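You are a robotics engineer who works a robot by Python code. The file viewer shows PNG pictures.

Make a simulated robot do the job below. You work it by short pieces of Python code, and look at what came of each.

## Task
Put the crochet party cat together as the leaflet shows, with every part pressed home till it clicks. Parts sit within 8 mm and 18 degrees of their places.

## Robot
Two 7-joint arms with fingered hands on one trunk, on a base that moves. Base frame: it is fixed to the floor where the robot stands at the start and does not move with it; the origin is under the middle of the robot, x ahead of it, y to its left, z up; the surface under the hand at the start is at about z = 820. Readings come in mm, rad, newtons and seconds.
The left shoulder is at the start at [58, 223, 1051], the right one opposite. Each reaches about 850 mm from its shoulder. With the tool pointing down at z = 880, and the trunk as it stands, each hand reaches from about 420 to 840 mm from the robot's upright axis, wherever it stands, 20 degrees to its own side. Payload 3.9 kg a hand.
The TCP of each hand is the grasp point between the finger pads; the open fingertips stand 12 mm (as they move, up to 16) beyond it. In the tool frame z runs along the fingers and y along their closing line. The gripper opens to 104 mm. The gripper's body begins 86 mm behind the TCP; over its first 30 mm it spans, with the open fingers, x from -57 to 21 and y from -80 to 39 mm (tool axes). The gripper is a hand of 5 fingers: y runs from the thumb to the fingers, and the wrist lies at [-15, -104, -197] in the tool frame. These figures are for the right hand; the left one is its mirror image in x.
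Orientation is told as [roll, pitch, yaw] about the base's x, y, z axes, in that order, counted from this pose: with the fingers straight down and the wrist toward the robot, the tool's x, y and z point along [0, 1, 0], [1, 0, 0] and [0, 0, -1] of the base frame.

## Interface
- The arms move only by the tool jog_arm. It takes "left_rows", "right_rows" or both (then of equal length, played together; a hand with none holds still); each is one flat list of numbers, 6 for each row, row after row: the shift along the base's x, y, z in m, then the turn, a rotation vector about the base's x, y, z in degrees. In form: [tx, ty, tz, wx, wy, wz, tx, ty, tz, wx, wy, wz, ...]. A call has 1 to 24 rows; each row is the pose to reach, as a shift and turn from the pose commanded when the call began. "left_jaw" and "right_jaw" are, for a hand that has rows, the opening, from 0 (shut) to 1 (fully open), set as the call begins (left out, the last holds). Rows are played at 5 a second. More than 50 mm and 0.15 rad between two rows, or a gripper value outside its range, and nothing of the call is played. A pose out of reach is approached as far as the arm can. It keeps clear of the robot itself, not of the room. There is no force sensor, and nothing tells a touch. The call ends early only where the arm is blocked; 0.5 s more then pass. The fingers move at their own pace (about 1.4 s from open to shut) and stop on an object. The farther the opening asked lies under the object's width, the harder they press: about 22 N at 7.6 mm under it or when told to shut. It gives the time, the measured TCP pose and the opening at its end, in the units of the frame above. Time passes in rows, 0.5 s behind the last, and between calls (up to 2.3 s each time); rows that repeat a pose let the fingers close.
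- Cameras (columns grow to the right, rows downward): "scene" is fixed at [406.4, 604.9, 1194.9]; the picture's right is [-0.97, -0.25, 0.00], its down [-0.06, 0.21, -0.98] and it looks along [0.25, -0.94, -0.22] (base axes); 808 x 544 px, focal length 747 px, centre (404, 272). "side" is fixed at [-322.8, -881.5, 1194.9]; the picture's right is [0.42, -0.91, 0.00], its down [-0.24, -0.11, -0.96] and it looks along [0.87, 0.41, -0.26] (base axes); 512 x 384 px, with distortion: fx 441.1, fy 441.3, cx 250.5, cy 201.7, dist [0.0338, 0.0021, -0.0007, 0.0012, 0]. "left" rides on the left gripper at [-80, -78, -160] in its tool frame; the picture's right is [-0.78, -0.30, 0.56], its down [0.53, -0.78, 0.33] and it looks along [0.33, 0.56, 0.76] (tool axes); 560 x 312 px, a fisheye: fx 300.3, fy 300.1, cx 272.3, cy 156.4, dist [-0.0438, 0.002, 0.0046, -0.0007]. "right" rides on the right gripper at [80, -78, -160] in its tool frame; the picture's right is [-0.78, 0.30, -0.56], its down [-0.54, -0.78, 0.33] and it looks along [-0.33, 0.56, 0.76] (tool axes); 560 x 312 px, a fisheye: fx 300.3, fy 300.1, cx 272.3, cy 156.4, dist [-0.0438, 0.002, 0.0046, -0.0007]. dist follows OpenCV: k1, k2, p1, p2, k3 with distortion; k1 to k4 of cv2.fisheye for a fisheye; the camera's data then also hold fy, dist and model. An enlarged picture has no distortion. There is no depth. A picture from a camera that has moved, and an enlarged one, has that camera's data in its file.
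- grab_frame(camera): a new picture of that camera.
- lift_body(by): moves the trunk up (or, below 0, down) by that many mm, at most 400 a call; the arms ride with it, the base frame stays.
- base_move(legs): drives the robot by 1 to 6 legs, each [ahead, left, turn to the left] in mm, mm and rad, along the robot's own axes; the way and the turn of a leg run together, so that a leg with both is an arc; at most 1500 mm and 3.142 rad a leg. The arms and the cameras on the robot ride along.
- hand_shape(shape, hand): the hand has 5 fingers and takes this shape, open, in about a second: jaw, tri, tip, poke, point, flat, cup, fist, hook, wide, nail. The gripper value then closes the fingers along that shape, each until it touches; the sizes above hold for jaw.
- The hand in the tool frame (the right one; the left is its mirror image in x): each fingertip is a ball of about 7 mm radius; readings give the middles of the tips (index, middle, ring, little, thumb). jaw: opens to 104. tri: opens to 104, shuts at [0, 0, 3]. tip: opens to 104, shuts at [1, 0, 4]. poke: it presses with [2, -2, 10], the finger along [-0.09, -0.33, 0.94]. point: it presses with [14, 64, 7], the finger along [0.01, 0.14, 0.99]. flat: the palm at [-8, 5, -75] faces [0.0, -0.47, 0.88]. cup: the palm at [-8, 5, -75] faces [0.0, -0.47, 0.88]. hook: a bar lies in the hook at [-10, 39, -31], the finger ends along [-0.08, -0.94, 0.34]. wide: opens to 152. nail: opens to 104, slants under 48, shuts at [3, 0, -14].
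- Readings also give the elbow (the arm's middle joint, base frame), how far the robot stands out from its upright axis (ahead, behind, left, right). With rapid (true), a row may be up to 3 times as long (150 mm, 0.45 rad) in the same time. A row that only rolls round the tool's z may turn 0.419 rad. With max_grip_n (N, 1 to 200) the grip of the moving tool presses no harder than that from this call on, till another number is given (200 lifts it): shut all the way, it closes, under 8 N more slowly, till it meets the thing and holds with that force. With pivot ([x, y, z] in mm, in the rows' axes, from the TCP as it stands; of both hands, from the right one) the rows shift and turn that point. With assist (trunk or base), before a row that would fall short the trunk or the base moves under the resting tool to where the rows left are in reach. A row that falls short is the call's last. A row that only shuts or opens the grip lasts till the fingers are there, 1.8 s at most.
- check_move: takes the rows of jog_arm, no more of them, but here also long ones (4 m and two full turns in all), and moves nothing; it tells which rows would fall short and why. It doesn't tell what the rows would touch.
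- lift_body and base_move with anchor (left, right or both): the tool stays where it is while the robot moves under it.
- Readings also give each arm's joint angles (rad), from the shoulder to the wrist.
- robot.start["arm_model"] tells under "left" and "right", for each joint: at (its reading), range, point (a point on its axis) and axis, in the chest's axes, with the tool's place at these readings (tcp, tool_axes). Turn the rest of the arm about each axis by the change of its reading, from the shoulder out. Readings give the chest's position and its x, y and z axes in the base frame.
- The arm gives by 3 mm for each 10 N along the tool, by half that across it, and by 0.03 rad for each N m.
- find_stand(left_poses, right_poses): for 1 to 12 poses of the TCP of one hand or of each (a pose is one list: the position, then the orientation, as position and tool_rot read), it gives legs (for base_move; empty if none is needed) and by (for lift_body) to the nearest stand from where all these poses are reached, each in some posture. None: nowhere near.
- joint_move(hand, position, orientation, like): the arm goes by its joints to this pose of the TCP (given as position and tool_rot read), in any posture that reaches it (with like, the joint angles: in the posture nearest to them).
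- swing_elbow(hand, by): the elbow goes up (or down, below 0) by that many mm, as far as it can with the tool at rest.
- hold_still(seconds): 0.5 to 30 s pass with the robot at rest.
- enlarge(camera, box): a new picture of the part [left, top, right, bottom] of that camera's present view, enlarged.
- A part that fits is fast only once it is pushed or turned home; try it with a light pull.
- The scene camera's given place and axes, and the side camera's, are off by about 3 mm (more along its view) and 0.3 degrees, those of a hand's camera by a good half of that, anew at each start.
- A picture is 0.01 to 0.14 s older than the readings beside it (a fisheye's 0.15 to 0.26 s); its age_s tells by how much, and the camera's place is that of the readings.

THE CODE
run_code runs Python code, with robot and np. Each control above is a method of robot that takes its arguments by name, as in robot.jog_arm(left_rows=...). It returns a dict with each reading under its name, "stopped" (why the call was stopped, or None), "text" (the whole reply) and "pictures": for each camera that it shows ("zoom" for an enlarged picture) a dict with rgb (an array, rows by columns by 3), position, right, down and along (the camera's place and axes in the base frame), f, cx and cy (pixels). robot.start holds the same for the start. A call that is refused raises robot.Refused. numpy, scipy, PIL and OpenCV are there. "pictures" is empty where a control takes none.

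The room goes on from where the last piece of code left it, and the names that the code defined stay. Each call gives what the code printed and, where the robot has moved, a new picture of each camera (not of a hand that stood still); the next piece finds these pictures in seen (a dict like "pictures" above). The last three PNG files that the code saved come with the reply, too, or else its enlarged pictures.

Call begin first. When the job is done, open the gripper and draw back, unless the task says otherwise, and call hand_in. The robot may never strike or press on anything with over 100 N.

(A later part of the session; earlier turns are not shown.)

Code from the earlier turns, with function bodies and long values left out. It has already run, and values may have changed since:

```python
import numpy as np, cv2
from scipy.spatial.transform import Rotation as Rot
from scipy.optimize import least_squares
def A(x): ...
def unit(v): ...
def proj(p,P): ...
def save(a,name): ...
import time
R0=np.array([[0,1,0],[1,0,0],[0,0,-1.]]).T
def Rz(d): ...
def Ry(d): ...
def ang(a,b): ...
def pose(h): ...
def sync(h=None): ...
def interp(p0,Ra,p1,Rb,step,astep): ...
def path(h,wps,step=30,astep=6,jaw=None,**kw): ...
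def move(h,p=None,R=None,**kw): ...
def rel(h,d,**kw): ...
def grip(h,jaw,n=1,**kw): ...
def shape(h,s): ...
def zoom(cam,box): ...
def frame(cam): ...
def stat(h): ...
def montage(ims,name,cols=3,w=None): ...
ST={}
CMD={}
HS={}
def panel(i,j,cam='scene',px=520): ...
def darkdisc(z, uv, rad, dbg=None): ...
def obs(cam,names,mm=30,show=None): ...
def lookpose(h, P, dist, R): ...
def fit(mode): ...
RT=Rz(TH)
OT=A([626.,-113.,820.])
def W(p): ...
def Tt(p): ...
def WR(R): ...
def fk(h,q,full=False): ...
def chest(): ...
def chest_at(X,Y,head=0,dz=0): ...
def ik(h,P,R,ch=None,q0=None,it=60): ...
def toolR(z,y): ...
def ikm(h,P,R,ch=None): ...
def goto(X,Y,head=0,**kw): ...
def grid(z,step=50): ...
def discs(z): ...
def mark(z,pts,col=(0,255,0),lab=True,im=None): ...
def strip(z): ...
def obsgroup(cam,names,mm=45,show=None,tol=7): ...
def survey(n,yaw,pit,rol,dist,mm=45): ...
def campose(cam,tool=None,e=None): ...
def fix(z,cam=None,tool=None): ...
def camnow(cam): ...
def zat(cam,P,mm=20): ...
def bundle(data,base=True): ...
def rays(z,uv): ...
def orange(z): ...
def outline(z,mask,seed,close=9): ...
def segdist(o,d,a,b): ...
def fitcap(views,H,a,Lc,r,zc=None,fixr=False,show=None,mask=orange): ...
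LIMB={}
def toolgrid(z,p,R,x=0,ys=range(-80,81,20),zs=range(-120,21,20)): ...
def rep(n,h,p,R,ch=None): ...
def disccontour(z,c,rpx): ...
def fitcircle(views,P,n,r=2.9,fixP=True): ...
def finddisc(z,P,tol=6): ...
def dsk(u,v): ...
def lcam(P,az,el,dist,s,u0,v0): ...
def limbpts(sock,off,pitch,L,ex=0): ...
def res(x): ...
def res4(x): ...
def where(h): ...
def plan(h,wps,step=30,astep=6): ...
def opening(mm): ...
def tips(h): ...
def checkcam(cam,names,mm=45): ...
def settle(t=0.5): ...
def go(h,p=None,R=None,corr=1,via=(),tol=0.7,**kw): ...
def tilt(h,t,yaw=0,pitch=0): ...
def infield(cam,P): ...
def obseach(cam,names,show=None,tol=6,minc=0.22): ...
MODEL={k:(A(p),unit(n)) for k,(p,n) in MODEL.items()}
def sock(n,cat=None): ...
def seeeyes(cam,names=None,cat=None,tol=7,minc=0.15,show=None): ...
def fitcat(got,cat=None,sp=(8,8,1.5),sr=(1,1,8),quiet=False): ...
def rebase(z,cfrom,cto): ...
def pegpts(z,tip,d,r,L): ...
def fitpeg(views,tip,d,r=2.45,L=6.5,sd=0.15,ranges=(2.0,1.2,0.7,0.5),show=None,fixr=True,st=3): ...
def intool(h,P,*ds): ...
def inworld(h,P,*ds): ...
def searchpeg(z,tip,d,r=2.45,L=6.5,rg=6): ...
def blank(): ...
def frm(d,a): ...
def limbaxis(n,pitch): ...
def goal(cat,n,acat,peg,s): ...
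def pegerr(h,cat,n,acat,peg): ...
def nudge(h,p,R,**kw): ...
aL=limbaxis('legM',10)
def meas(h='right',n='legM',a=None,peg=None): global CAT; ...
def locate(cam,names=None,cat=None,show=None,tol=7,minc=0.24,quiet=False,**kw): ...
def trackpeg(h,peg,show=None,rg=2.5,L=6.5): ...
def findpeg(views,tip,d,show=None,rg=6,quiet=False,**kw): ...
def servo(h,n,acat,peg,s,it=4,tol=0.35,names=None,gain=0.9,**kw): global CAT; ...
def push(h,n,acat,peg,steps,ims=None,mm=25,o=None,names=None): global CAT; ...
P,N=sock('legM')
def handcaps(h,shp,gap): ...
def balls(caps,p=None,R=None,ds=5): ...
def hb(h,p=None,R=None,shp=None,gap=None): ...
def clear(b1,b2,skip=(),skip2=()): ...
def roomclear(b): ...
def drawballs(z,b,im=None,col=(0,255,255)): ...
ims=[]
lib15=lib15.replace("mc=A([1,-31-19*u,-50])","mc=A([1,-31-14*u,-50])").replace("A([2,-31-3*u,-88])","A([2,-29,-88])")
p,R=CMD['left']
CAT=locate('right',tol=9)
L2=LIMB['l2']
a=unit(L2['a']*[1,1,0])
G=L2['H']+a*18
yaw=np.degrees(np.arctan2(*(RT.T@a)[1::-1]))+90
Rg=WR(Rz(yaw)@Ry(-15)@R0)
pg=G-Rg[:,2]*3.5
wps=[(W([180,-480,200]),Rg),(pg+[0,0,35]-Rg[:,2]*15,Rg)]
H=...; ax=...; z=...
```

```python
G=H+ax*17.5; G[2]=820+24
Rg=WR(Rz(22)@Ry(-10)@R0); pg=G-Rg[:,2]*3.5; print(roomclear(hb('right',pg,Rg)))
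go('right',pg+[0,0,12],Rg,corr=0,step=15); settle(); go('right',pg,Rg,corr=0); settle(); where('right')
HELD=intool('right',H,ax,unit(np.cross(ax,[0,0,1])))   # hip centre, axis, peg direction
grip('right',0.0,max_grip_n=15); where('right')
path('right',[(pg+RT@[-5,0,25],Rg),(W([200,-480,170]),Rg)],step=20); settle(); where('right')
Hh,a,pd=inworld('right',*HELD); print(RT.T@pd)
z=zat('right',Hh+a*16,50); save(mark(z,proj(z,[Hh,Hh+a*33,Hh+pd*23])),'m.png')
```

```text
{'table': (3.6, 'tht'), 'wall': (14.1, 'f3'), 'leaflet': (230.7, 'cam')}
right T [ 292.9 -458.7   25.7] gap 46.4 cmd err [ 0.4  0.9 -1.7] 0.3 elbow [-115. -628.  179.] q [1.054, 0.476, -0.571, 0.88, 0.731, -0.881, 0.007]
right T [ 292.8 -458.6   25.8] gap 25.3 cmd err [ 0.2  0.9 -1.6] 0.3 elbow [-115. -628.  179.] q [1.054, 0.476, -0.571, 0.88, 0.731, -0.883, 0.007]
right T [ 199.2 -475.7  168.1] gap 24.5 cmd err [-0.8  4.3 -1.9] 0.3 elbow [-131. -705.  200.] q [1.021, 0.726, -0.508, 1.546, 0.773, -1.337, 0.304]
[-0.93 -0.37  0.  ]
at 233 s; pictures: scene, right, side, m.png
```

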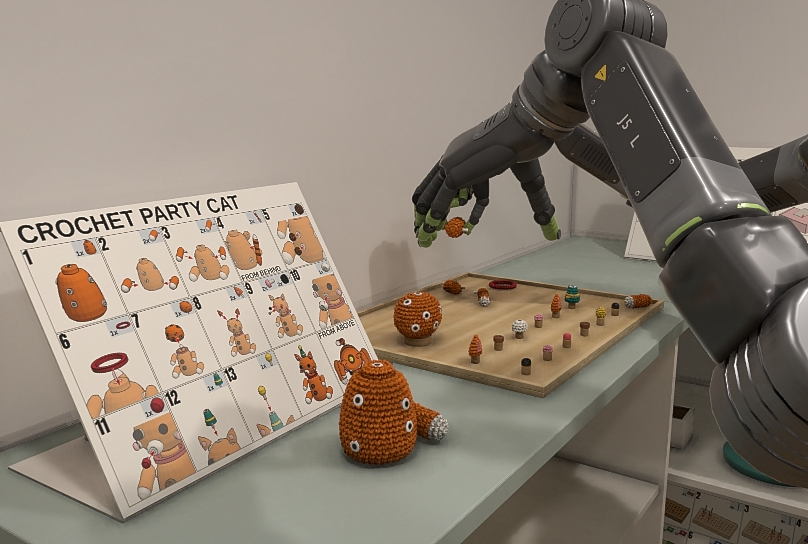

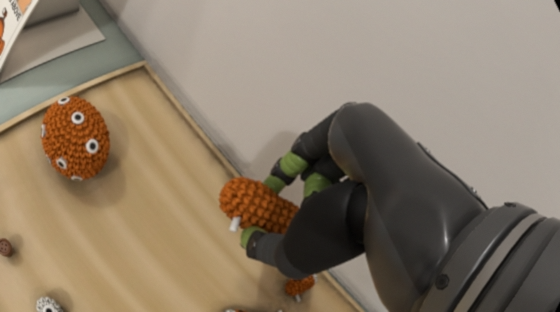

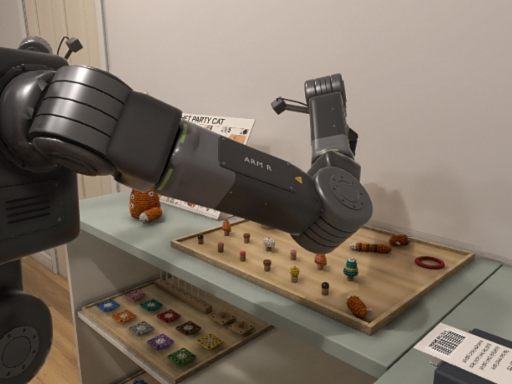

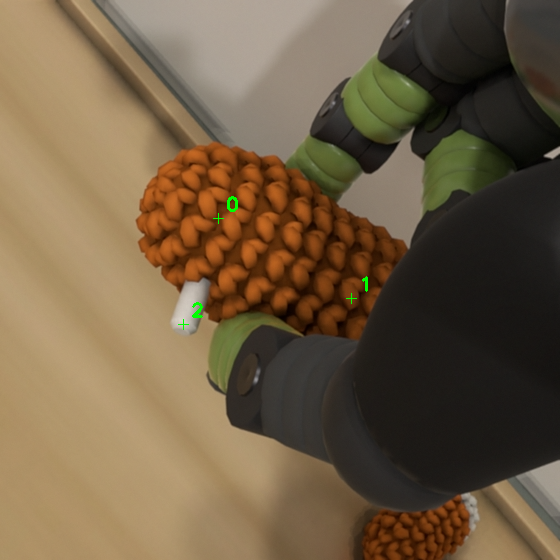

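```python
lib16=r'''
ATT={}   # attached parts: name -> capsules in the cat frame
def limbcap(n,pitch,off,L,r):
    p,N=MODEL[n]; H=p+N*off; return [(H,H+limbaxis(n,pitch)*L,r,n)]
def catballs(cat=None):
    p,R=cat or CAT; P=[];Rr=[];Nm=[]
    prof=[(4,33),(12,39),(24,40.5),(41,39.5),(55,37.3),(65,35.3),(73,33),(82,28),(88,19)]
    us=np.arange(4,89,6.); rs=np.interp(us,*zip(*prof))
    for u,r in zip(us,rs):
        for t in np.linspace(0,2*np.pi,30,endpoint=False): P.append([(r-6)*np.cos(t),(r-6)*np.sin(t),u-(r<30)*2]); Rr.append(6); Nm.append('body')
    for t in np.linspace(0,2*np.pi,10,endpoint=False): P.append([9*np.cos(t),9*np.sin(t),95.5]); Rr.append(5.5); Nm.append('neck')
    P=np.array(P); Rr=np.array(Rr); Nm=np.array(Nm)
    for k,caps in ATT.items():
        b=balls(caps); P=np.r_[P,b[0]]; Rr=np.r_[Rr,b[1]]; Nm=np.r_[Nm,b[2]]
    return p+P@R.T,Rr,Nm
def armballs(s):
    return balls([(s['wrist'],s['elbow'],48,'fore'),(s['elbow'],s['elbow'],80,'elbow')])
def cat2(*bs): return tuple(np.concatenate([b[i] for b in bs]) for i in range(3))
def minroom(b): return min(v[0] for v in roomclear(b).values())
def search_handover(relR,relp,gaps,shapes,centre,n=400,seed=0,spread=(30,40,30),guess=None,rs=1.0):
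    """relR,relp: left tool pose in the right tool frame"""
    rng=np.random.default_rng(seed); cb=catballs(); best=[]
    def score(pr,Rr):
        pl,Rl=pr+Rr@relp,Rr@relR; out=[]; m=9; c=999
        for h,p,R,g,sh in (('right',pr,Rr,gaps[0],shapes[0]),('left',pl,Rl,gaps[1],shapes[1])):
            b=hb(h,p,R,sh,g); c=min(c,minroom(b),clear(b,cb)[0])
            if c<15: return None
        for h,p,R in (('right',pr,Rr),('left',pl,Rl)):
            s=ik(h,p,R,None,[0.9,0.6,-0.7,1.7,0.9,-0.9,1.0],it=30)
            if s['err']>1: return None
            ab=armballs(s); c=min(c,minroom(ab),clear(ab,cb)[0]); m=min(m,s['marg']); out.append(s)
        if c<15: return None
        return min(m,0.6)+min(c,45)/100-Tt(pr)[2]/1000,m,c,pr,Rr,out
    for i in range(n):
        if best and i>n//3: b=max(best,key=lambda x:x[0]); pr=b[3]+rng.normal(size=3)*12; Rr=Rot.from_rotvec(rng.normal(size=3)*0.15).as_matrix()@b[4]
        else: pr=W(centre)+rng.normal(size=3)*spread; Rr=Rot.from_rotvec(rng.normal(size=3)*0.4*rs).as_matrix()@guess
        T=Tt(pr)
        if T[0]<-115: continue
        s=score(pr,Rr)
        if s: best.append(s)
    b=max(best,key=lambda x:x[0]); print('margin %.2f clear %.0f'%b[1:3],Tt(b[3]).round(),'zR',RT.T@b[4][:,2],'yR',RT.T@b[4][:,1],[ (s['q'],Tt(s['elbow']).round()) for s in b[5]])
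    return b[3],b[4]
'''
open('lib16.py','w').write(lib16); exec(lib16)
ATT['legM']=limbcap('legM',10,14.7,33,15)
go('right',W([30,-400,230]),tilt('right',20,18),corr=0)
goto(-560,-10,0)
def endgrip(h,Hh,a,pd,Lc,t,up):
    """end-to-end grip: thumb at the paw; hand leaned t degrees from 'up' away from the peg"""
    z=-(np.cos(np.radians(t))*up-np.sin(np.radians(t))*pd); R=toolR(z,-a); return Hh+a*Lc/2-R[:,2]*3.5,R
Hh,a,pd=HELD
relp,relR=endgrip('left',Hh,a,pd,33,35,-np.cross(pd,a))
for g in (90,60): print(g,clear(hb('right',np.zeros(3),np.eye(3),'tip',25),hb('left',relp,relR,'tri',g)))
t0=time.time(); HO=search_handover(relR,relp,(25,90),('tip','tri'),[-80,-10,180],guess=WR(toolR([0,1,-.2],[.7,0,-.7])),n=300); print(time.time()-t0)
blank()
```

```text
base at [-555.   -6.] -1.1
90 (13.3, 'f0t', 'f2')
60 (13.3, 'f0t', 'f2')
margin 0.66 clear 47 [-114.  -49.  162.] zR [-0.29  0.93  0.23] yR [0.96 0.29 0.03] [(array([ 0.28,  0.26, -0.16,  1.73,  1.9 , -0.99,  0.38]), array([-447., -307.,   21.])), (array([ 0.98,  0.57, -1.27,  1.42,  0.12,  1.01,  1.14]), array([-288.,  376.,  158.]))]
9.305045127868652
at 239 s; pictures: scene, right, left, side, z.png
```

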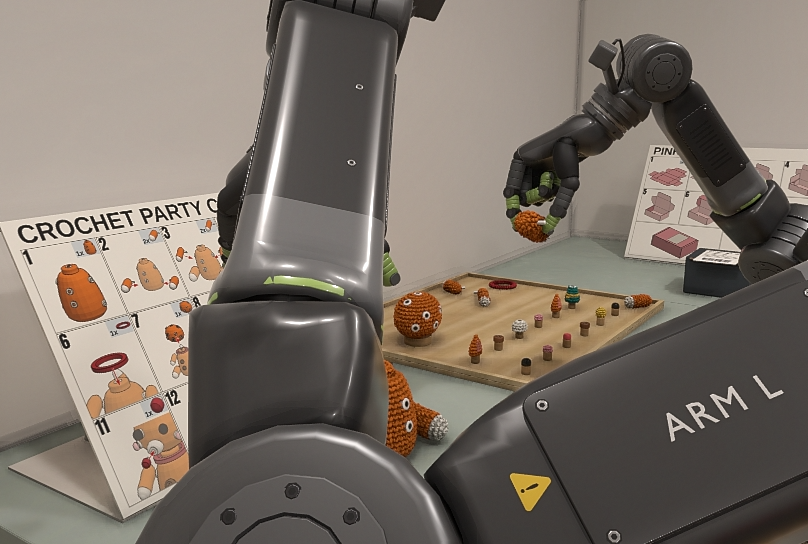

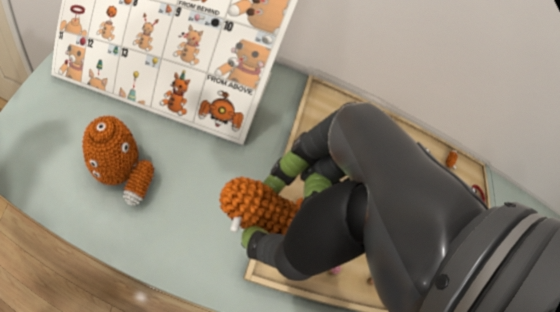

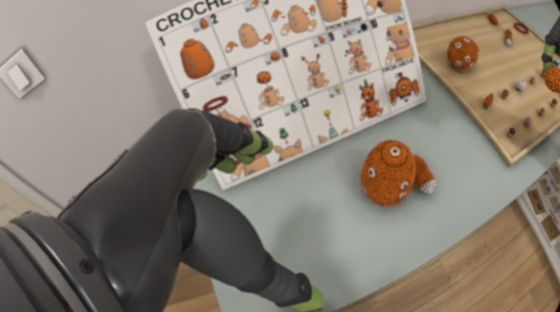

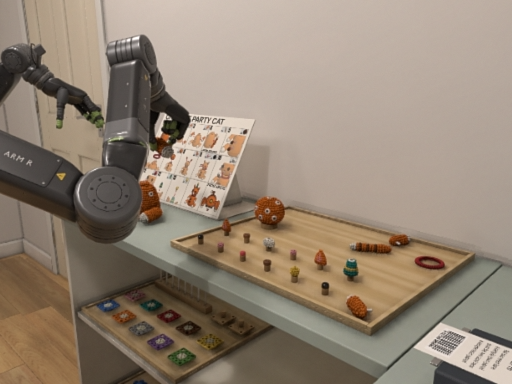

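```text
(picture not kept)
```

```python
lib16=lib16.replace("if s['err']>1: return None","if s['err']>1 or s['q'][5]>-0.35: return None").replace("if T[0]<-115: continue","if T[0]<-100: continue")
lib16=lib16.replace("ATT={}   #","ATT=globals().get('ATT',{})   #"); open('lib16.py','w').write(lib16); exec(lib16)
lib17=r'''
TRAY={}   # things still on the tray: name -> capsules (base frame)
def trayballs(): return cat2(*[balls(c) for c in TRAY.values()])
def otherballs(h):
    o='left' if h=='right' else 'right'; p,R=pose(o); m=1 if o=='right' else -1
    return cat2(hb(o),armballs(dict(wrist=p+R@[-15*m,-104,-197],elbow=A(ST[o+'_elbow']))))
def plan(h,wps,step=25,astep=6,gap=None,shp=None,quiet=False,skipcat=(),skiptray=()):
    p0,Ra=CMD[h]; q=ST[h+'_joint angles']; we=0; wm=9; q6=-9; cb=catballs(); ob=otherballs(h); tb=trayballs(); best={}
    for p,R in wps:
        for pp,RR in interp(p0,Ra,A(p),R,step,astep):
            s=ik(h,pp,RR,None,q,it=14); q=s['q']; we=max(we,s['err']); wm=min(wm,s['marg']); q6=max(q6,q[5])
            b=cat2(hb(h,pp,RR,shp,gap),armballs(s)); c=roomclear(b); c['cat']=clear(b,cb,skipcat); c['hand']=clear(b,ob); c['tray']=clear(b,tb,(),skiptray)
            for k,v in c.items():
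                if k not in best or v[0]<best[k][0]: best[k]=v
        p0,Ra=A(p),R
    if not quiet: print(h,'plan: err %.1f margin %.2f q6 %.2f'%(we,wm,q6),{k:v for k,v in best.items() if v[0]<40},'elbow',Tt(s['elbow']).round())
    return we<3 and min(v[0] for v in best.values())>0
def safego(h,p,R,via=(),corr=0,force=False,pk={},**kw):
    sync(h)
    if not plan(h,list(via)+[(p,R)],**pk) and not force: raise RuntimeError('path not clear')
    ok=go(h,p,R,via=via,corr=0,**kw); settle()
    for k in range(corr):
        if np.linalg.norm(pose(h)[0]-p)>1.0: go(h,p,R,corr=0); settle()
    if not ok: raise RuntimeError('move fell short')
'''
open('lib17.py','w').write(lib17); exec(lib17)
SM={'eye1':(-32,-289),'cheek1':(-32,-359),'nose':(-32,-429),'btn1':(-32,-499),'pom':(-32,-569),'eye2':(-32,-639),'ear1':(49,-289),'btn2':(49,-359),'muzzle':(49,-429),'cheek2':(49,-499),'ear2':(49,-569),'hat':(49,-639)}
for n,(x,y) in SM.items():
    top,r={'ear':(48,11),'hat':(51,12),'muz':(38,12),'pom':(39,8)}.get(n[:3],(31,7)); TRAY[n]=[(W([x,y,12]),W([x,y,top-r*0.6]),r,n)]
TRAY['head']=[(W([168.4,-312,55]),W([168.4,-325,55]),35,'head')]
for n in ['l3','l4','tail']:
    k=LIMB[n]; a=unit(k['a']*[1,1,0]); TRAY[n]=[(k['H'],k['H']+a*(70 if n=='tail' else 30),k['r'],n)]
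HO=search_handover(relR,relp,(25,90),('tip','tri'),[-70,-10,190],guess=WR(toolR([0,1,-.1],[.6,0,-.8])),n=500,rs=0.8)
pr,Rr=HO; pl_,Rl=pr+Rr@relp,Rr@relR; print(RT.T@Rl[:,2],RT.T@Rl[:,1])
plan('right',[(pr,Rr)]); plan('left',[(pl_-Rl[:,2]*70,Rl)],shp='tri',gap=90); blank()
```

```text
margin 0.69 clear 46 [-99.  65. 124.] zR [0.27 0.84 0.47] yR [ 0.08  0.47 -0.88] [(array([ 0.41,  0.3 , -0.59,  1.82,  1.42, -0.81,  2.31]), array([-412., -314.,   36.])), (array([ 0.32,  0.47, -0.2 ,  1.76,  1.77, -0.99,  0.47]), array([-426.,  364.,   47.]))]
[-0.28 -0.96 -0.05] [ 0.96 -0.27 -0.06]
right plan: err 0.0 margin 0.50 q6 -0.73 {} elbow [-402. -331.   46.]
left plan: err 0.0 margin 0.46 q6 -0.87 {} elbow [-417.  376.   57.]
at 239 s; pictures: z.png
```

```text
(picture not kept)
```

```python
shape('left','tri'); grip('left',opening(90))
safego('right',pr,Rr,step=25); where('right')
safego('left',pl_-Rl[:,2]*60,Rl); where('left')
Hh,a,pd=inworld('right',*HELD)
vs=[zat(c,Hh+a*16,50) for c in ('left','right')]
montage([mark(z,proj(z,[Hh,Hh+a*33,Hh+pd*23])) for z in vs],'m.png')
```

```text
right plan: err 0.0 margin 0.50 q6 -0.73 {} elbow [-402. -332.   46.]
right T [-98.4  64.7 123. ] gap 25.1 cmd err [ 1.  -0.1 -1.4] 0.3 elbow [-424. -289.   21.] q [0.354, 0.213, -0.494, 1.826, 1.353, -0.913, 2.302]
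left plan: err 0.0 margin 0.46 q6 -0.86 {} elbow [-419.  375.   56.]
left T [-79.2 125.7 128.1] gap 92.2 cmd err [ 1.7 -1.7 -1.1] 0.2 elbow [-420.  374.   57.] q [0.354, 0.511, -0.096, 1.627, 1.876, -1.119, 0.38]
at 251 s; pictures: scene, right, left, side, m.png
```

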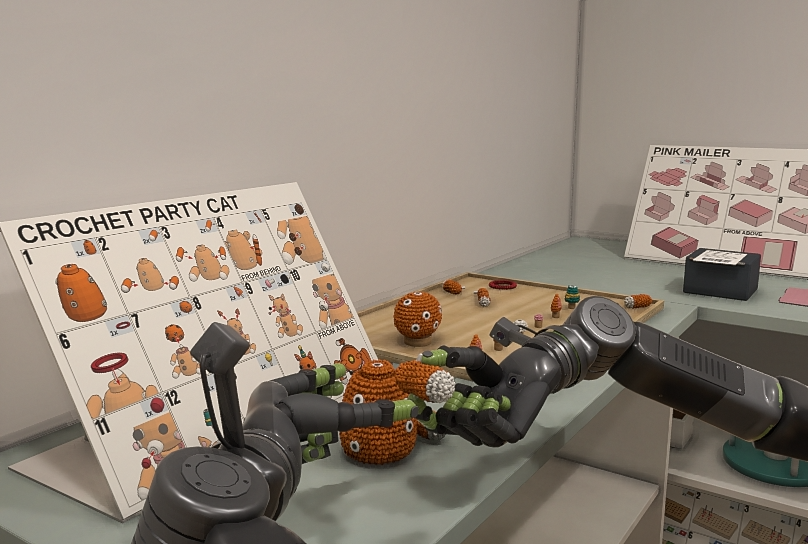

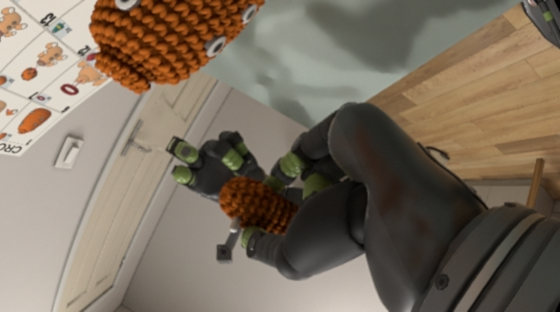

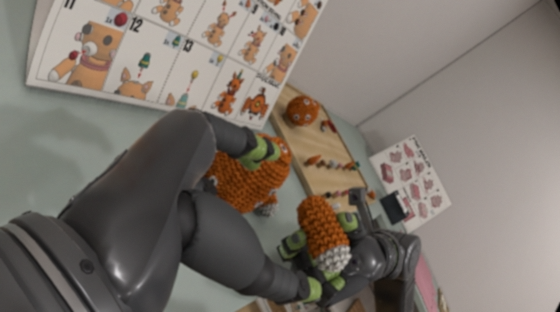

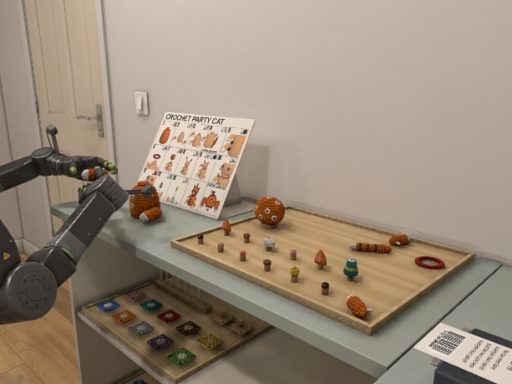

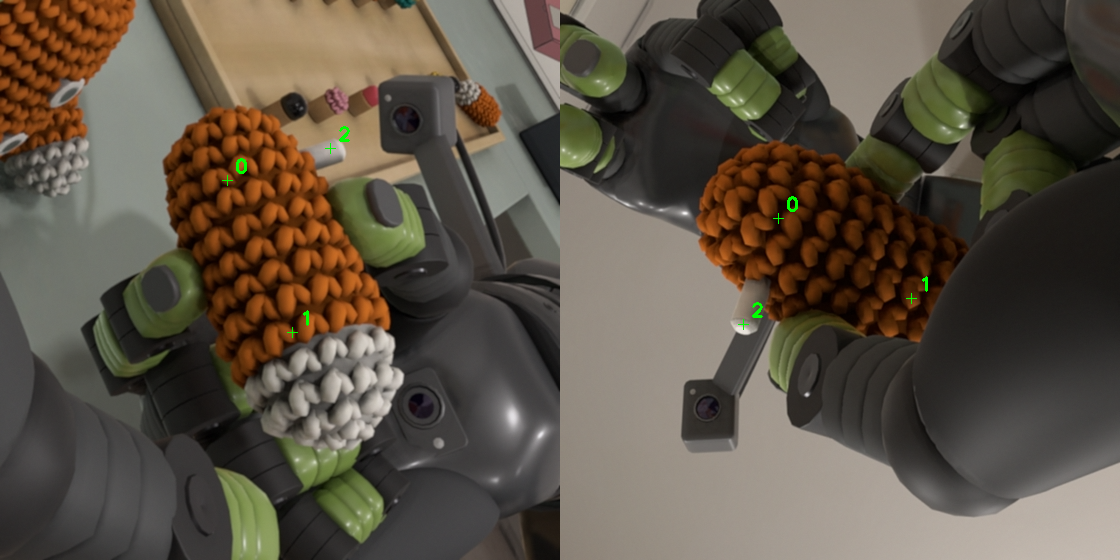

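```python
def remeasure(h,Hh,a,pd,Lc,r,cams,pegL,show=None):
    """limb pose as camera h sees it across its view; depth and axis from all cameras"""
    vs=[zat(c,Hh+a*Lc/2,Lc/2+r+15) for c in cams]
    H2,a2,_=fitcap(vs,Hh,a,Lc,r,fixr=True,show=show)
    z=vs[cams.index(h)]; c=outline(z,orange(z),proj(z,H2+a2*Lc*0.4)); o,d=rays(z,c)
    s=least_squares(lambda x: segdist(o,d,H2+x[0]*z['right']+x[1]*z['down'],H2+x[0]*z['right']+x[1]*z['down']+a2*Lc)-r,[0,0],loss='cauchy',f_scale=0.7)
    H3=H2+s.x[0]*z['right']+s.x[1]*z['down']
    print('limb moved',(RT.T@(H3-Hh)).round(1),'own view',s.x.round(1),'turned %.1f'%ang(a,a2))
    return H3,a2,unit(pd-a2*(pd@a2))
sh=[]; Hh,a,pd=remeasure('left',Hh,a,pd,33,15,['left','right'],23,sh)
pl_,Rl=endgrip('left',Hh,a,pd,33,35,-np.cross(pd,a))
safego('left',pl_-Rl[:,2]*22,Rl,step=15); where('left')
Hh,a,pd=remeasure('left',Hh,a,pd,33,15,['left','right'],23,sh)
pl_,Rl=endgrip('left',Hh,a,pd,33,35,-np.cross(pd,a))
safego('left',pl_,Rl,step=10); where('left')
sh+=[zat(c,Hh+a*16,60)['rgb'] for c in ('left','scene')]
montage(sh,'m.png',w=380)
```

```text
limb moved [-0.7 -6.  -0.2] own view [ 0.1 -0. ] turned 4.1
left plan: err 0.0 margin 0.85 q6 -1.13 {'hand': (30.2, 'f2', 'f0t')} elbow [-408.  358.   51.]
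left T [-90.8  82.5 129.2] gap 92.2 cmd err [-1.6 -2.6  3.3] 0.1 elbow [-412.  361.   54.] q [0.38, 0.473, -0.176, 1.662, 1.833, -1.108, 0.442]
limb moved [ 0.1 -0.2  0.1] own view [ 0.1 -0. ] turned 1.4
left plan: err 0.0 margin 0.84 q6 -1.10 {'cat': (36.3, 'f1', 'body'), 'hand': (9.1, 'f2', 'f0t')} elbow [-407.  355.   50.]
left T [-95.5  66.9 123.2] gap 92.2 cmd err [ 1.   2.3 -2. ] 0.2 elbow [-410.  354.   53.] q [0.382, 0.452, -0.208, 1.669, 1.812, -1.098, 0.457]
at 254 s; pictures: scene, left, side, m.png
```

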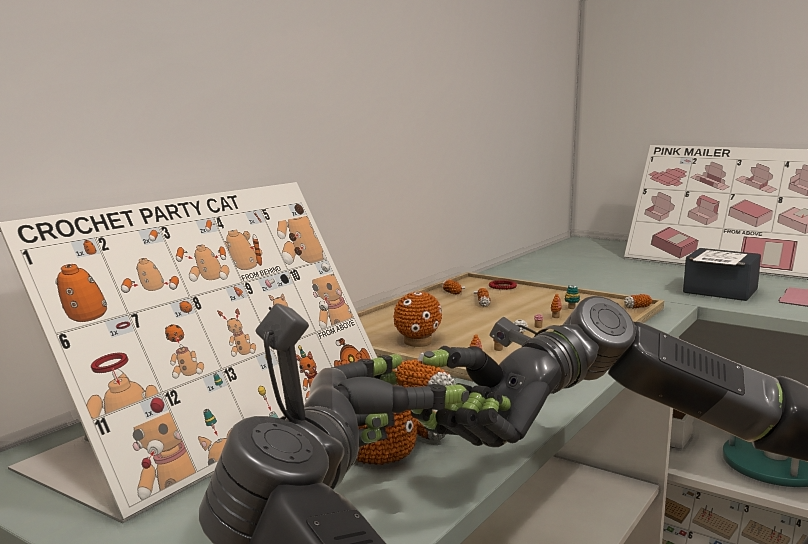

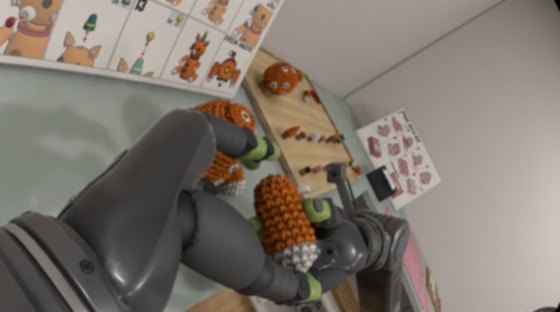

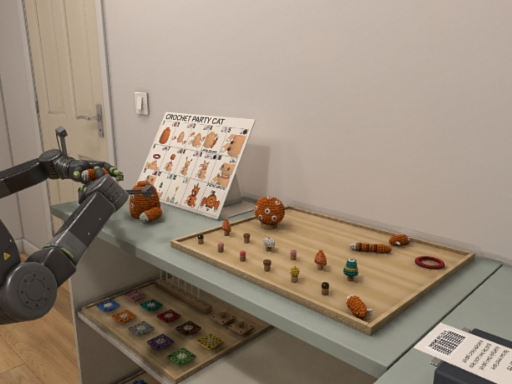

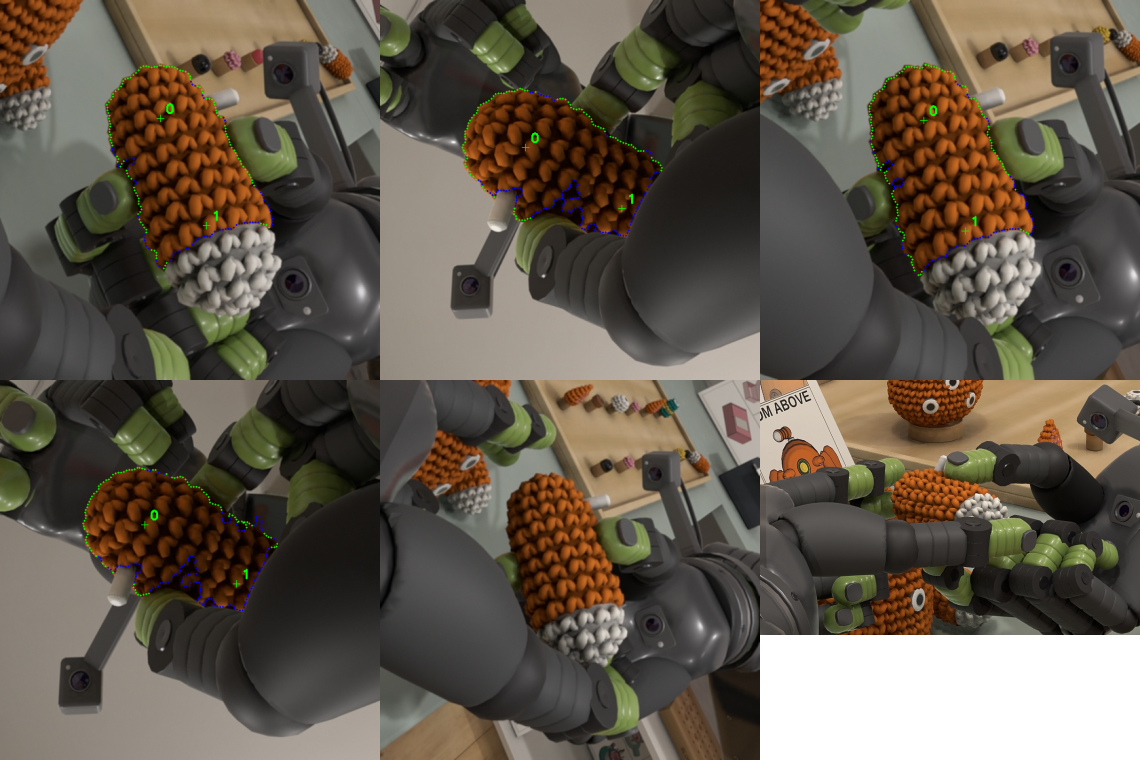

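```python
def centre_on(h,Hh,a,pd,Lc,r,cams,Gt=(0,0,3.5),it=3,tol=0.8):
    for k in range(it+1):
        Hh,a,pd=remeasure(h,Hh,a,pd,Lc,r,cams,0)
        c,at=intool(h,Hh+a*Lc/2,a); e=c-Gt; print(' centre in tool',c,'axis',at)
        if np.hypot(e[0],e[2])<tol and abs(e[1])<2 or k==it: break
        rel(h,pose(h)[1]@e*0.9); settle()
    return Hh,a,pd
Hh,a,pd=centre_on('left',Hh,a,pd,33,15,['left','right'])
grip('left',0.0,max_grip_n=15); where('left'); print(ST['left_fingertips'])
montage([zat(c,Hh+a*16,55)['rgb'] for c in ('left','right')],'m.png',w=400)
```

```text
limb moved [-1.1  3.8  0.7] own view [0.1 0.2] turned 3.9
 centre in tool [-1.33 -2.67  2.47] axis [ 0.07 -1.   -0.02]
limb moved [ 0.2 -2.2 -0.2] own view [0.1 0.1] turned 1.1
 centre in tool [0.51 0.95 5.15] axis [ 0.05 -1.   -0.02]
limb moved [-0.  -0.3 -0.4] own view [0.2 0.3] turned 1.3
 centre in tool [-0.33  1.37  3.14] axis [ 0.03 -1.   -0.03]
left T [-97.5  65.7 123.6] gap 70.2 cmd err [ 0.5  1.1 -2.4] 0.2 elbow [-410.  354.   53.] q [0.375, 0.454, -0.208, 1.681, 1.81, -1.096, 0.463]
[[-8.1, 42.1, 7.2], [8.3, 33.1, 3.7], [25.0, -7.1, -59.5], [36.0, -7.7, -65.5], [-1.5, -40.0, 3.1]]
at 258 s; pictures: scene, left, side, m.png
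```

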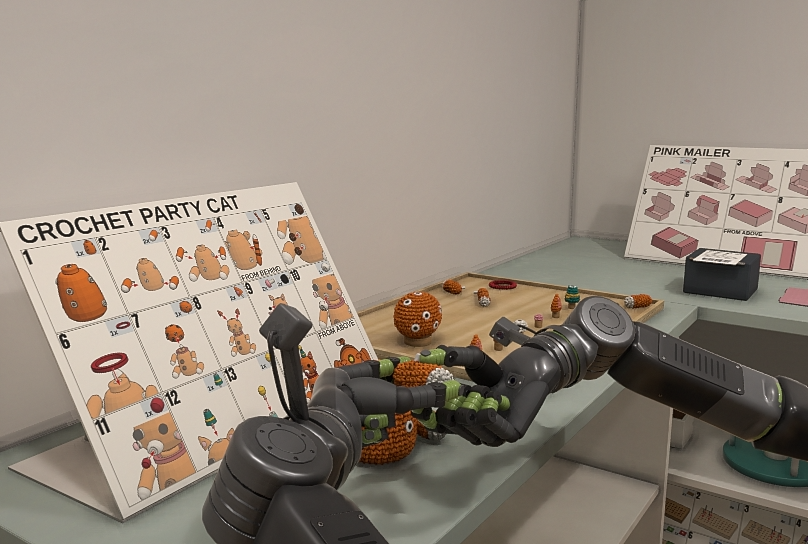

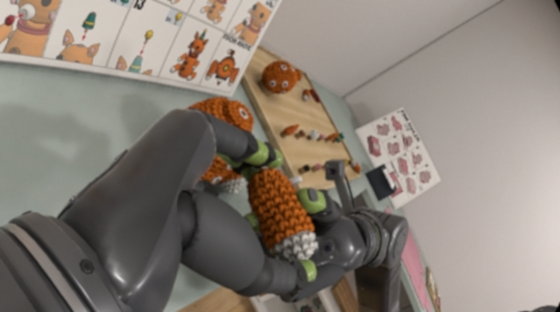

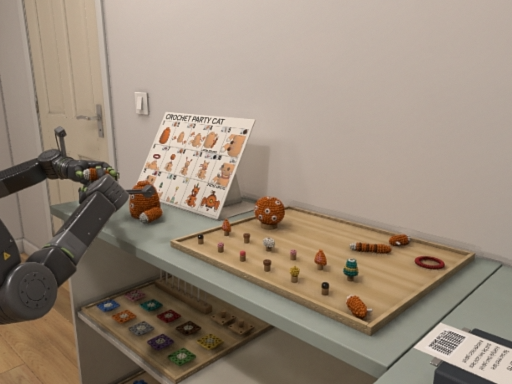

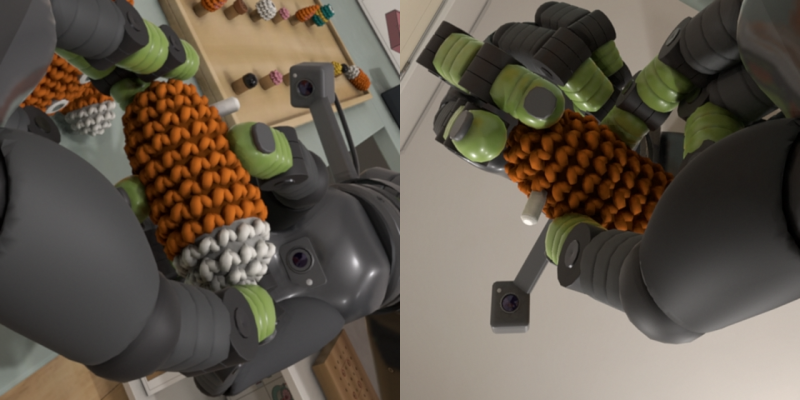

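```python
grip('left',0.0,n=5,max_grip_n=200); settle(); where('left'); print(ST['left_fingertips'])
Hh,a,pd=remeasure('left',Hh,a,pd,33,15,['left','right'],0); print(intool('left',Hh+a*16.5,a))
montage([zat(c,Hh+a*16,55)['rgb'] for c in ('left','right')],'m.png',w=500)
```

```text
left T [-99.7  65.9 125.6] gap 68.5 cmd err [-1.6  1.3 -0.4] 0.2 elbow [-410.  356.   53.] q [0.377, 0.454, -0.206, 1.679, 1.812, -1.096, 0.459]
[[-7.7, 39.8, 7.5], [8.0, 32.1, 4.1], [24.7, -5.6, -66.5], [37.3, -6.2, -70.5], [0.1, -41.2, 4.0]]
limb moved [0.9 3.7 1.2] own view [-0.1 -0.5] turned 7.5
(array([-0.69,  1.6 ,  0.52]), array([ 0.01, -1.  ,  0.1 ]))
at 260 s; pictures: scene, side, m.png
```

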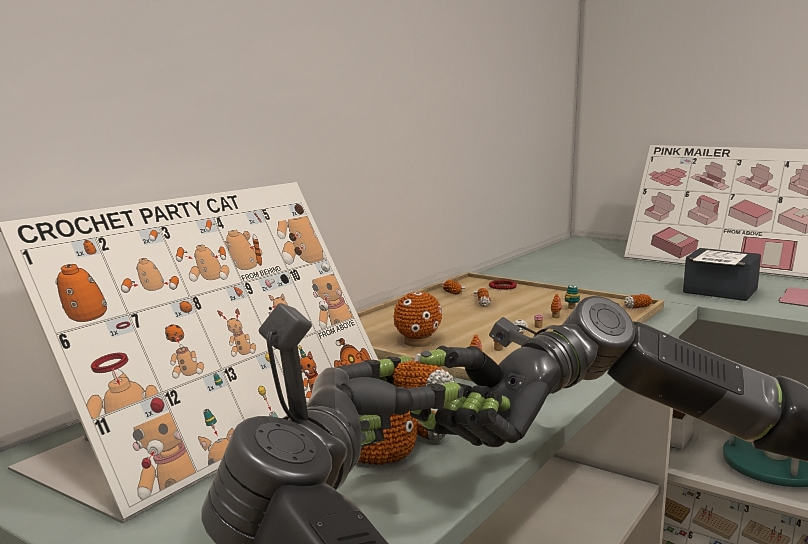

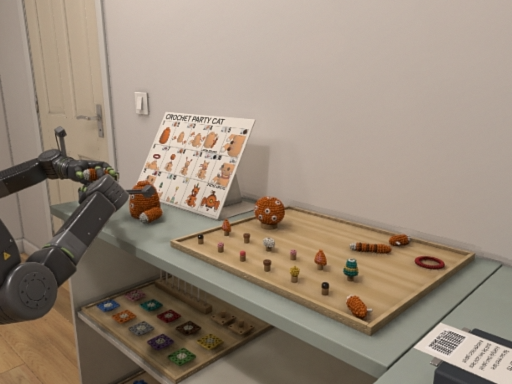

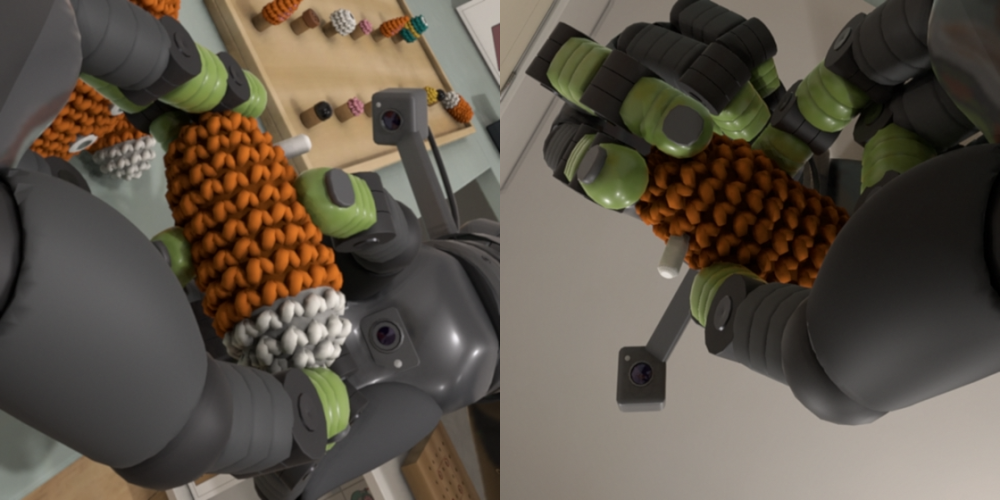

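```python
grip('left',opening(84),n=3); rel('left',-pose('left')[1][:,2]*3); settle()
Hh,a,pd=remeasure('left',Hh,a,pd,33,15,['left','right'],0); print(intool('left',Hh+a*16.5,a))
grip('left',0.0,n=6,max_grip_n=200); settle(); where('left'); print(ST['left_fingertips'])
montage([zat(c,Hh+a*16,55)['rgb'] for c in ('left','right')],'m.png',w=500)
```

```text
limb moved [-0.4 -1.1  0.5] own view [ 0.1 -0.1] turned 6.4
(array([-1.26, -0.5 ,  4.52]), array([ 0.06, -1.  , -0.  ]))
left T [-96.4  69.2 124.7] gap 57.7 cmd err [ 0.6  1.8 -1.5] 0.2 elbow [-409.  358.   52.] q [0.38, 0.457, -0.202, 1.67, 1.817, -1.103, 0.456]
[[-9.3, 35.7, 4.4], [9.6, 31.1, 4.1], [24.7, -4.8, -65.1], [35.9, -6.4, -69.7], [0.3, -41.8, 2.8]]
at 266 s; pictures: scene, left, side, m.png
```

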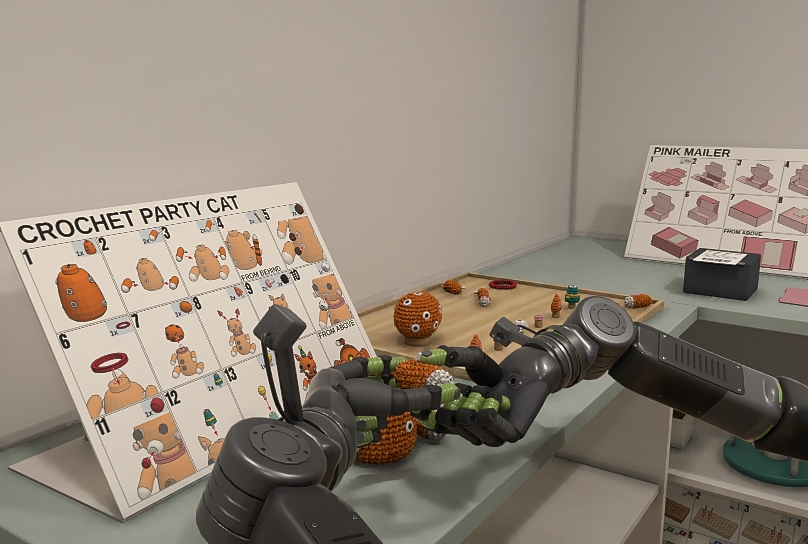

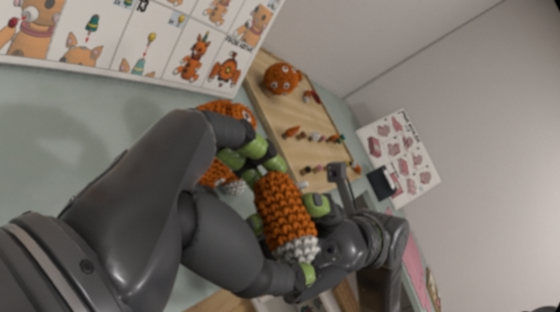

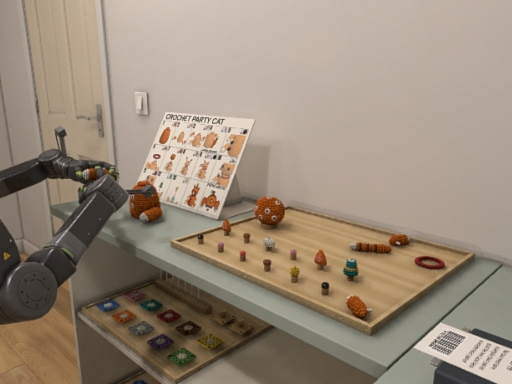

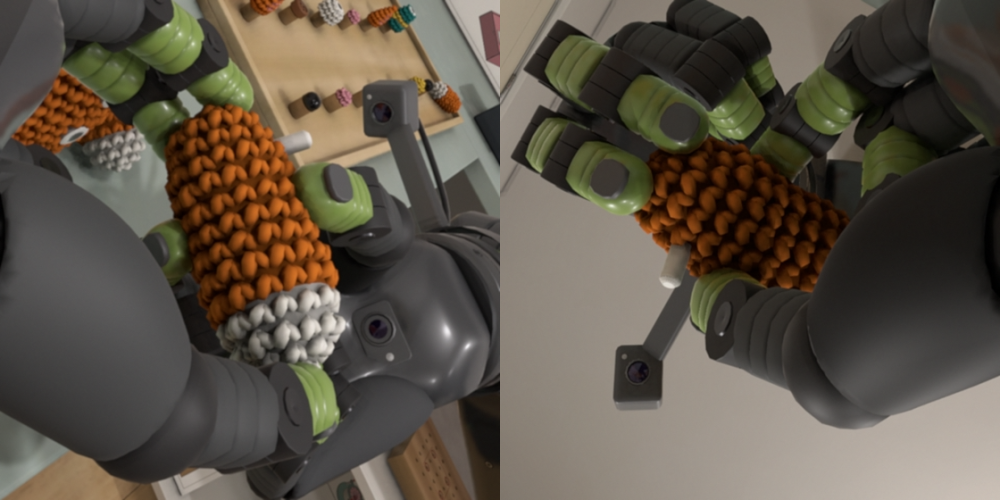

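```python
HELD=intool('left',Hh+pose('left')[1]@[0,-2,0],a,pd)
grip('right',opening(50),n=3); p,R=CMD['right']; move('right',p-R[:,2]*45,R,step=12); settle(); where('left')
Hh,a,pd=inworld('left',*HELD); sh=[]
Hh,a,pd=remeasure('left',Hh,a,pd,33,15,['left','right'],0,sh); HELD=intool('left',Hh,a,pd); print(HELD)
montage(sh,'m.png',w=400)
for t,yw,u in [(45,15,52),(45,15,58),(55,15,56),(55,5,58)]:
    Rr=tilt('right',t,yw); G=CAT[0]*[1,1,0]+[0,0,820+u]+RT@[0,-2,0]; pr=G-Rr[:,2]*3
    cb=catballs(); lb=balls([(CAT[0]+CAT[1]@a_,CAT[0]+CAT[1]@b_,r,k) for a_,b_,r,k in ATT['legM']])
    print(t,yw,u,[clear(hb('right',pr,Rr,'jaw',g),lb) for g in (104,78,40)],clear(hb('right',pr,Rr,'jaw',104),cb))
```

```text
left T [-96.3  69.2 124.8] gap 56.5 cmd err [ 0.6  1.8 -1.4] 0.2 elbow [-409.  358.   52.] q [0.38, 0.457, -0.202, 1.67, 1.817, -1.103, 0.456]
limb moved [ 5.3 -7.8 -4. ] own view [ 0.2 -0.3] turned 11.2
(array([ 0.69, 22.16,  9.87]), array([-0.07, -0.99, -0.15]), array([-0.82, -0.03,  0.57]))
45 15 52 [(33.3, 'th', 'legM'), (31.0, 'th', 'legM'), (19.8, 'f3t', 'legM')] (12.7, 'f1t', 'body')
45 15 58 [(38.1, 'th', 'legM'), (35.9, 'th', 'legM'), (21.5, 'f3t', 'legM')] (13.5, 'f1t', 'body')
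55 15 56 [(33.3, 'th', 'legM'), (31.0, 'th', 'legM'), (20.4, 'f3t', 'legM')] (13.0, 'f1t', 'body')
55 5 58 [(30.8, 'palm', 'legM'), (30.0, 'f3t', 'legM'), (12.7, 'f3t', 'legM')] (13.4, 'f1t', 'body')
at 270 s; pictures: scene, right, side, m.png
```

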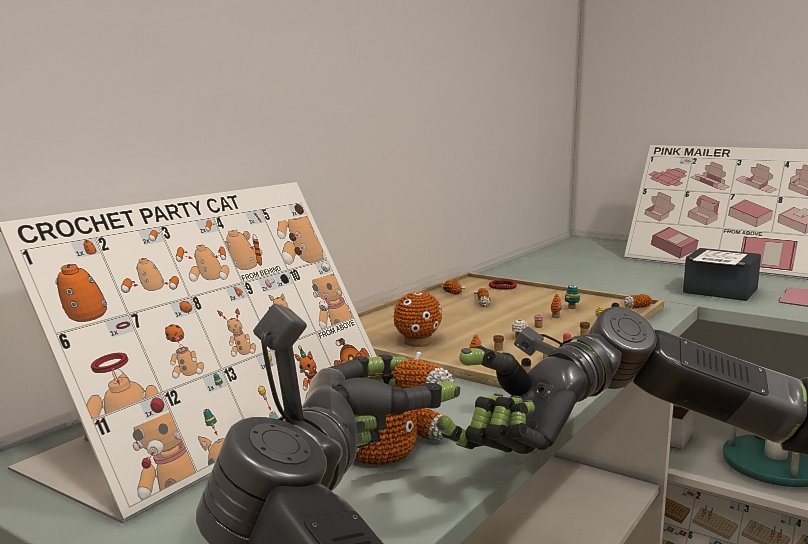

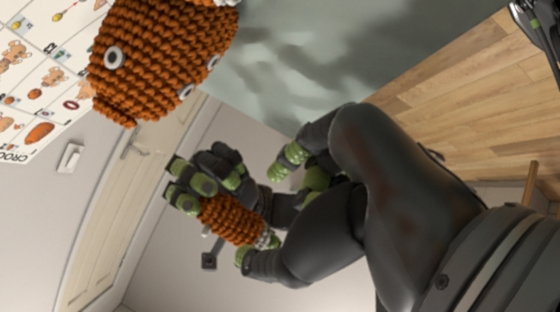

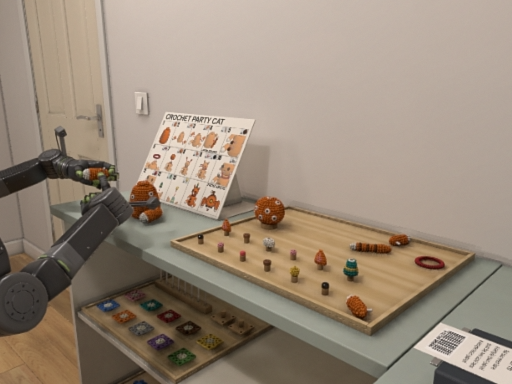

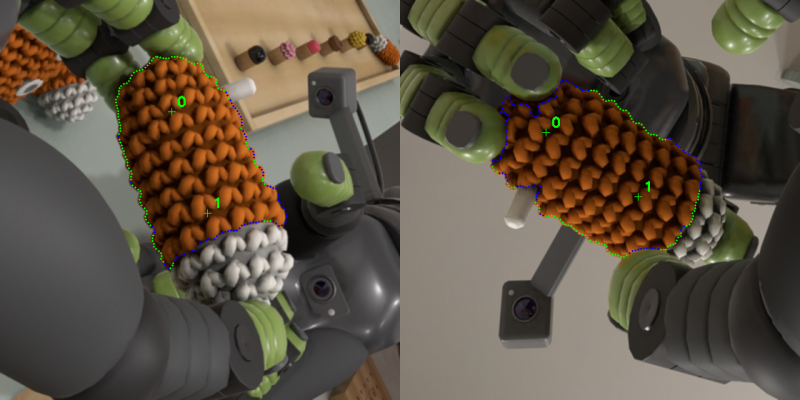

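```python
HELD=(A([0,14,3.5]),A([0,-1,0.]),unit([-0.82,0,0.57]))
p,R=CMD['right']
safego('right',W([-20,-130,130]),tilt('right',35,10),via=[(p-R[:,2]*40+RT@[0,-50,50],R)])
shape('right','jaw'); grip('right',1.0)
aP=limbaxis('legP',10); PEG=(HELD[0]+HELD[2]*23.1,HELD[2],HELD[1])
p,R=goal(CAT,'legP',aP,PEG,35); p=p+RT@[-30,0,50]
safego('left',p,R,via=[(p+[0,0,50],R)])
def measurepeg(h,peg,others,show,rg=6,L=6.5,sd=0.15,axis=None):
    global CAT
    c=locate(h); tp,d,a=inworld(h,*peg); vs=[zat(h,tp,12)]; cs={}
    for o in others:
        co=locate(o) ; cs[o]=co
        vs.append(rebase(zat(o,tp+(co[0]-c[0]),12),co,c))
    tp,d=findpeg(vs,tp,d,show=show,rg=rg,L=L,sd=sd); CAT=c
    if axis:
        off,Lc,r=axis; M=tp-d*off+a*Lc/2
        vs=[zat(h,M,Lc/2+r+12)]+[rebase(zat(o,M,Lc/2+r+12),cs[o],c) for o in others]
        H,a,_=fitcap(vs,tp-d*off,a,Lc,r,fixr=True,show=show); print('axis',RT.T@a,'angle to peg %.1f'%ang(a,d),'peg from axis',RT.T@unit(tp-H-a*((tp-H)@a)))
    return intool(h,tp,d,a)
sh=[]; PEG=measurepeg('left',PEG,['right'],sh,axis=(23.1,33,15)); print(PEG); montage(sh,'m.png',cols=4,w=300)
```

```text
right plan: err 0.0 margin 0.57 q6 -0.86 {'table': (34.1, 'palm')} elbow [-331. -452.  203.]
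left plan: err 0.0 margin 0.43 q6 -0.88 {} elbow [-371.  442.  139.]
cat by ['left'] ['neck', 'b1', 'b2', 'armP', 'legP'] T [4.47 0.82 0.2 ] rpy [-0.43 -0.44  1.76] res 0.16 sd [0.1 0.2 0.3 0.2 0.1 0.2]
cat by ['right'] ['neck', 'b1', 'b2', 'armM'] T [2.61 2.9  0.04] rpy [0.18 0.09 1.48] res 0.01 sd [0.2 0.3 0.4 0.2 0.2 0.2]
peg moved [ 1.1 -0.1  7.4] ray miss [0.45 0.45] dir [ 0.09 -0.99 -0.04] turned 3.9
axis [-0.96 -0.05 -0.26] angle to peg 91.4 peg from axis [ 0.02 -0.99  0.15]
(array([-22.95,  16.37,  10.82]), array([-0.81,  0.06,  0.59]), array([ 0.02, -1.  ,  0.1 ]))
at 285 s; pictures: scene, right, left, side, m.png
```

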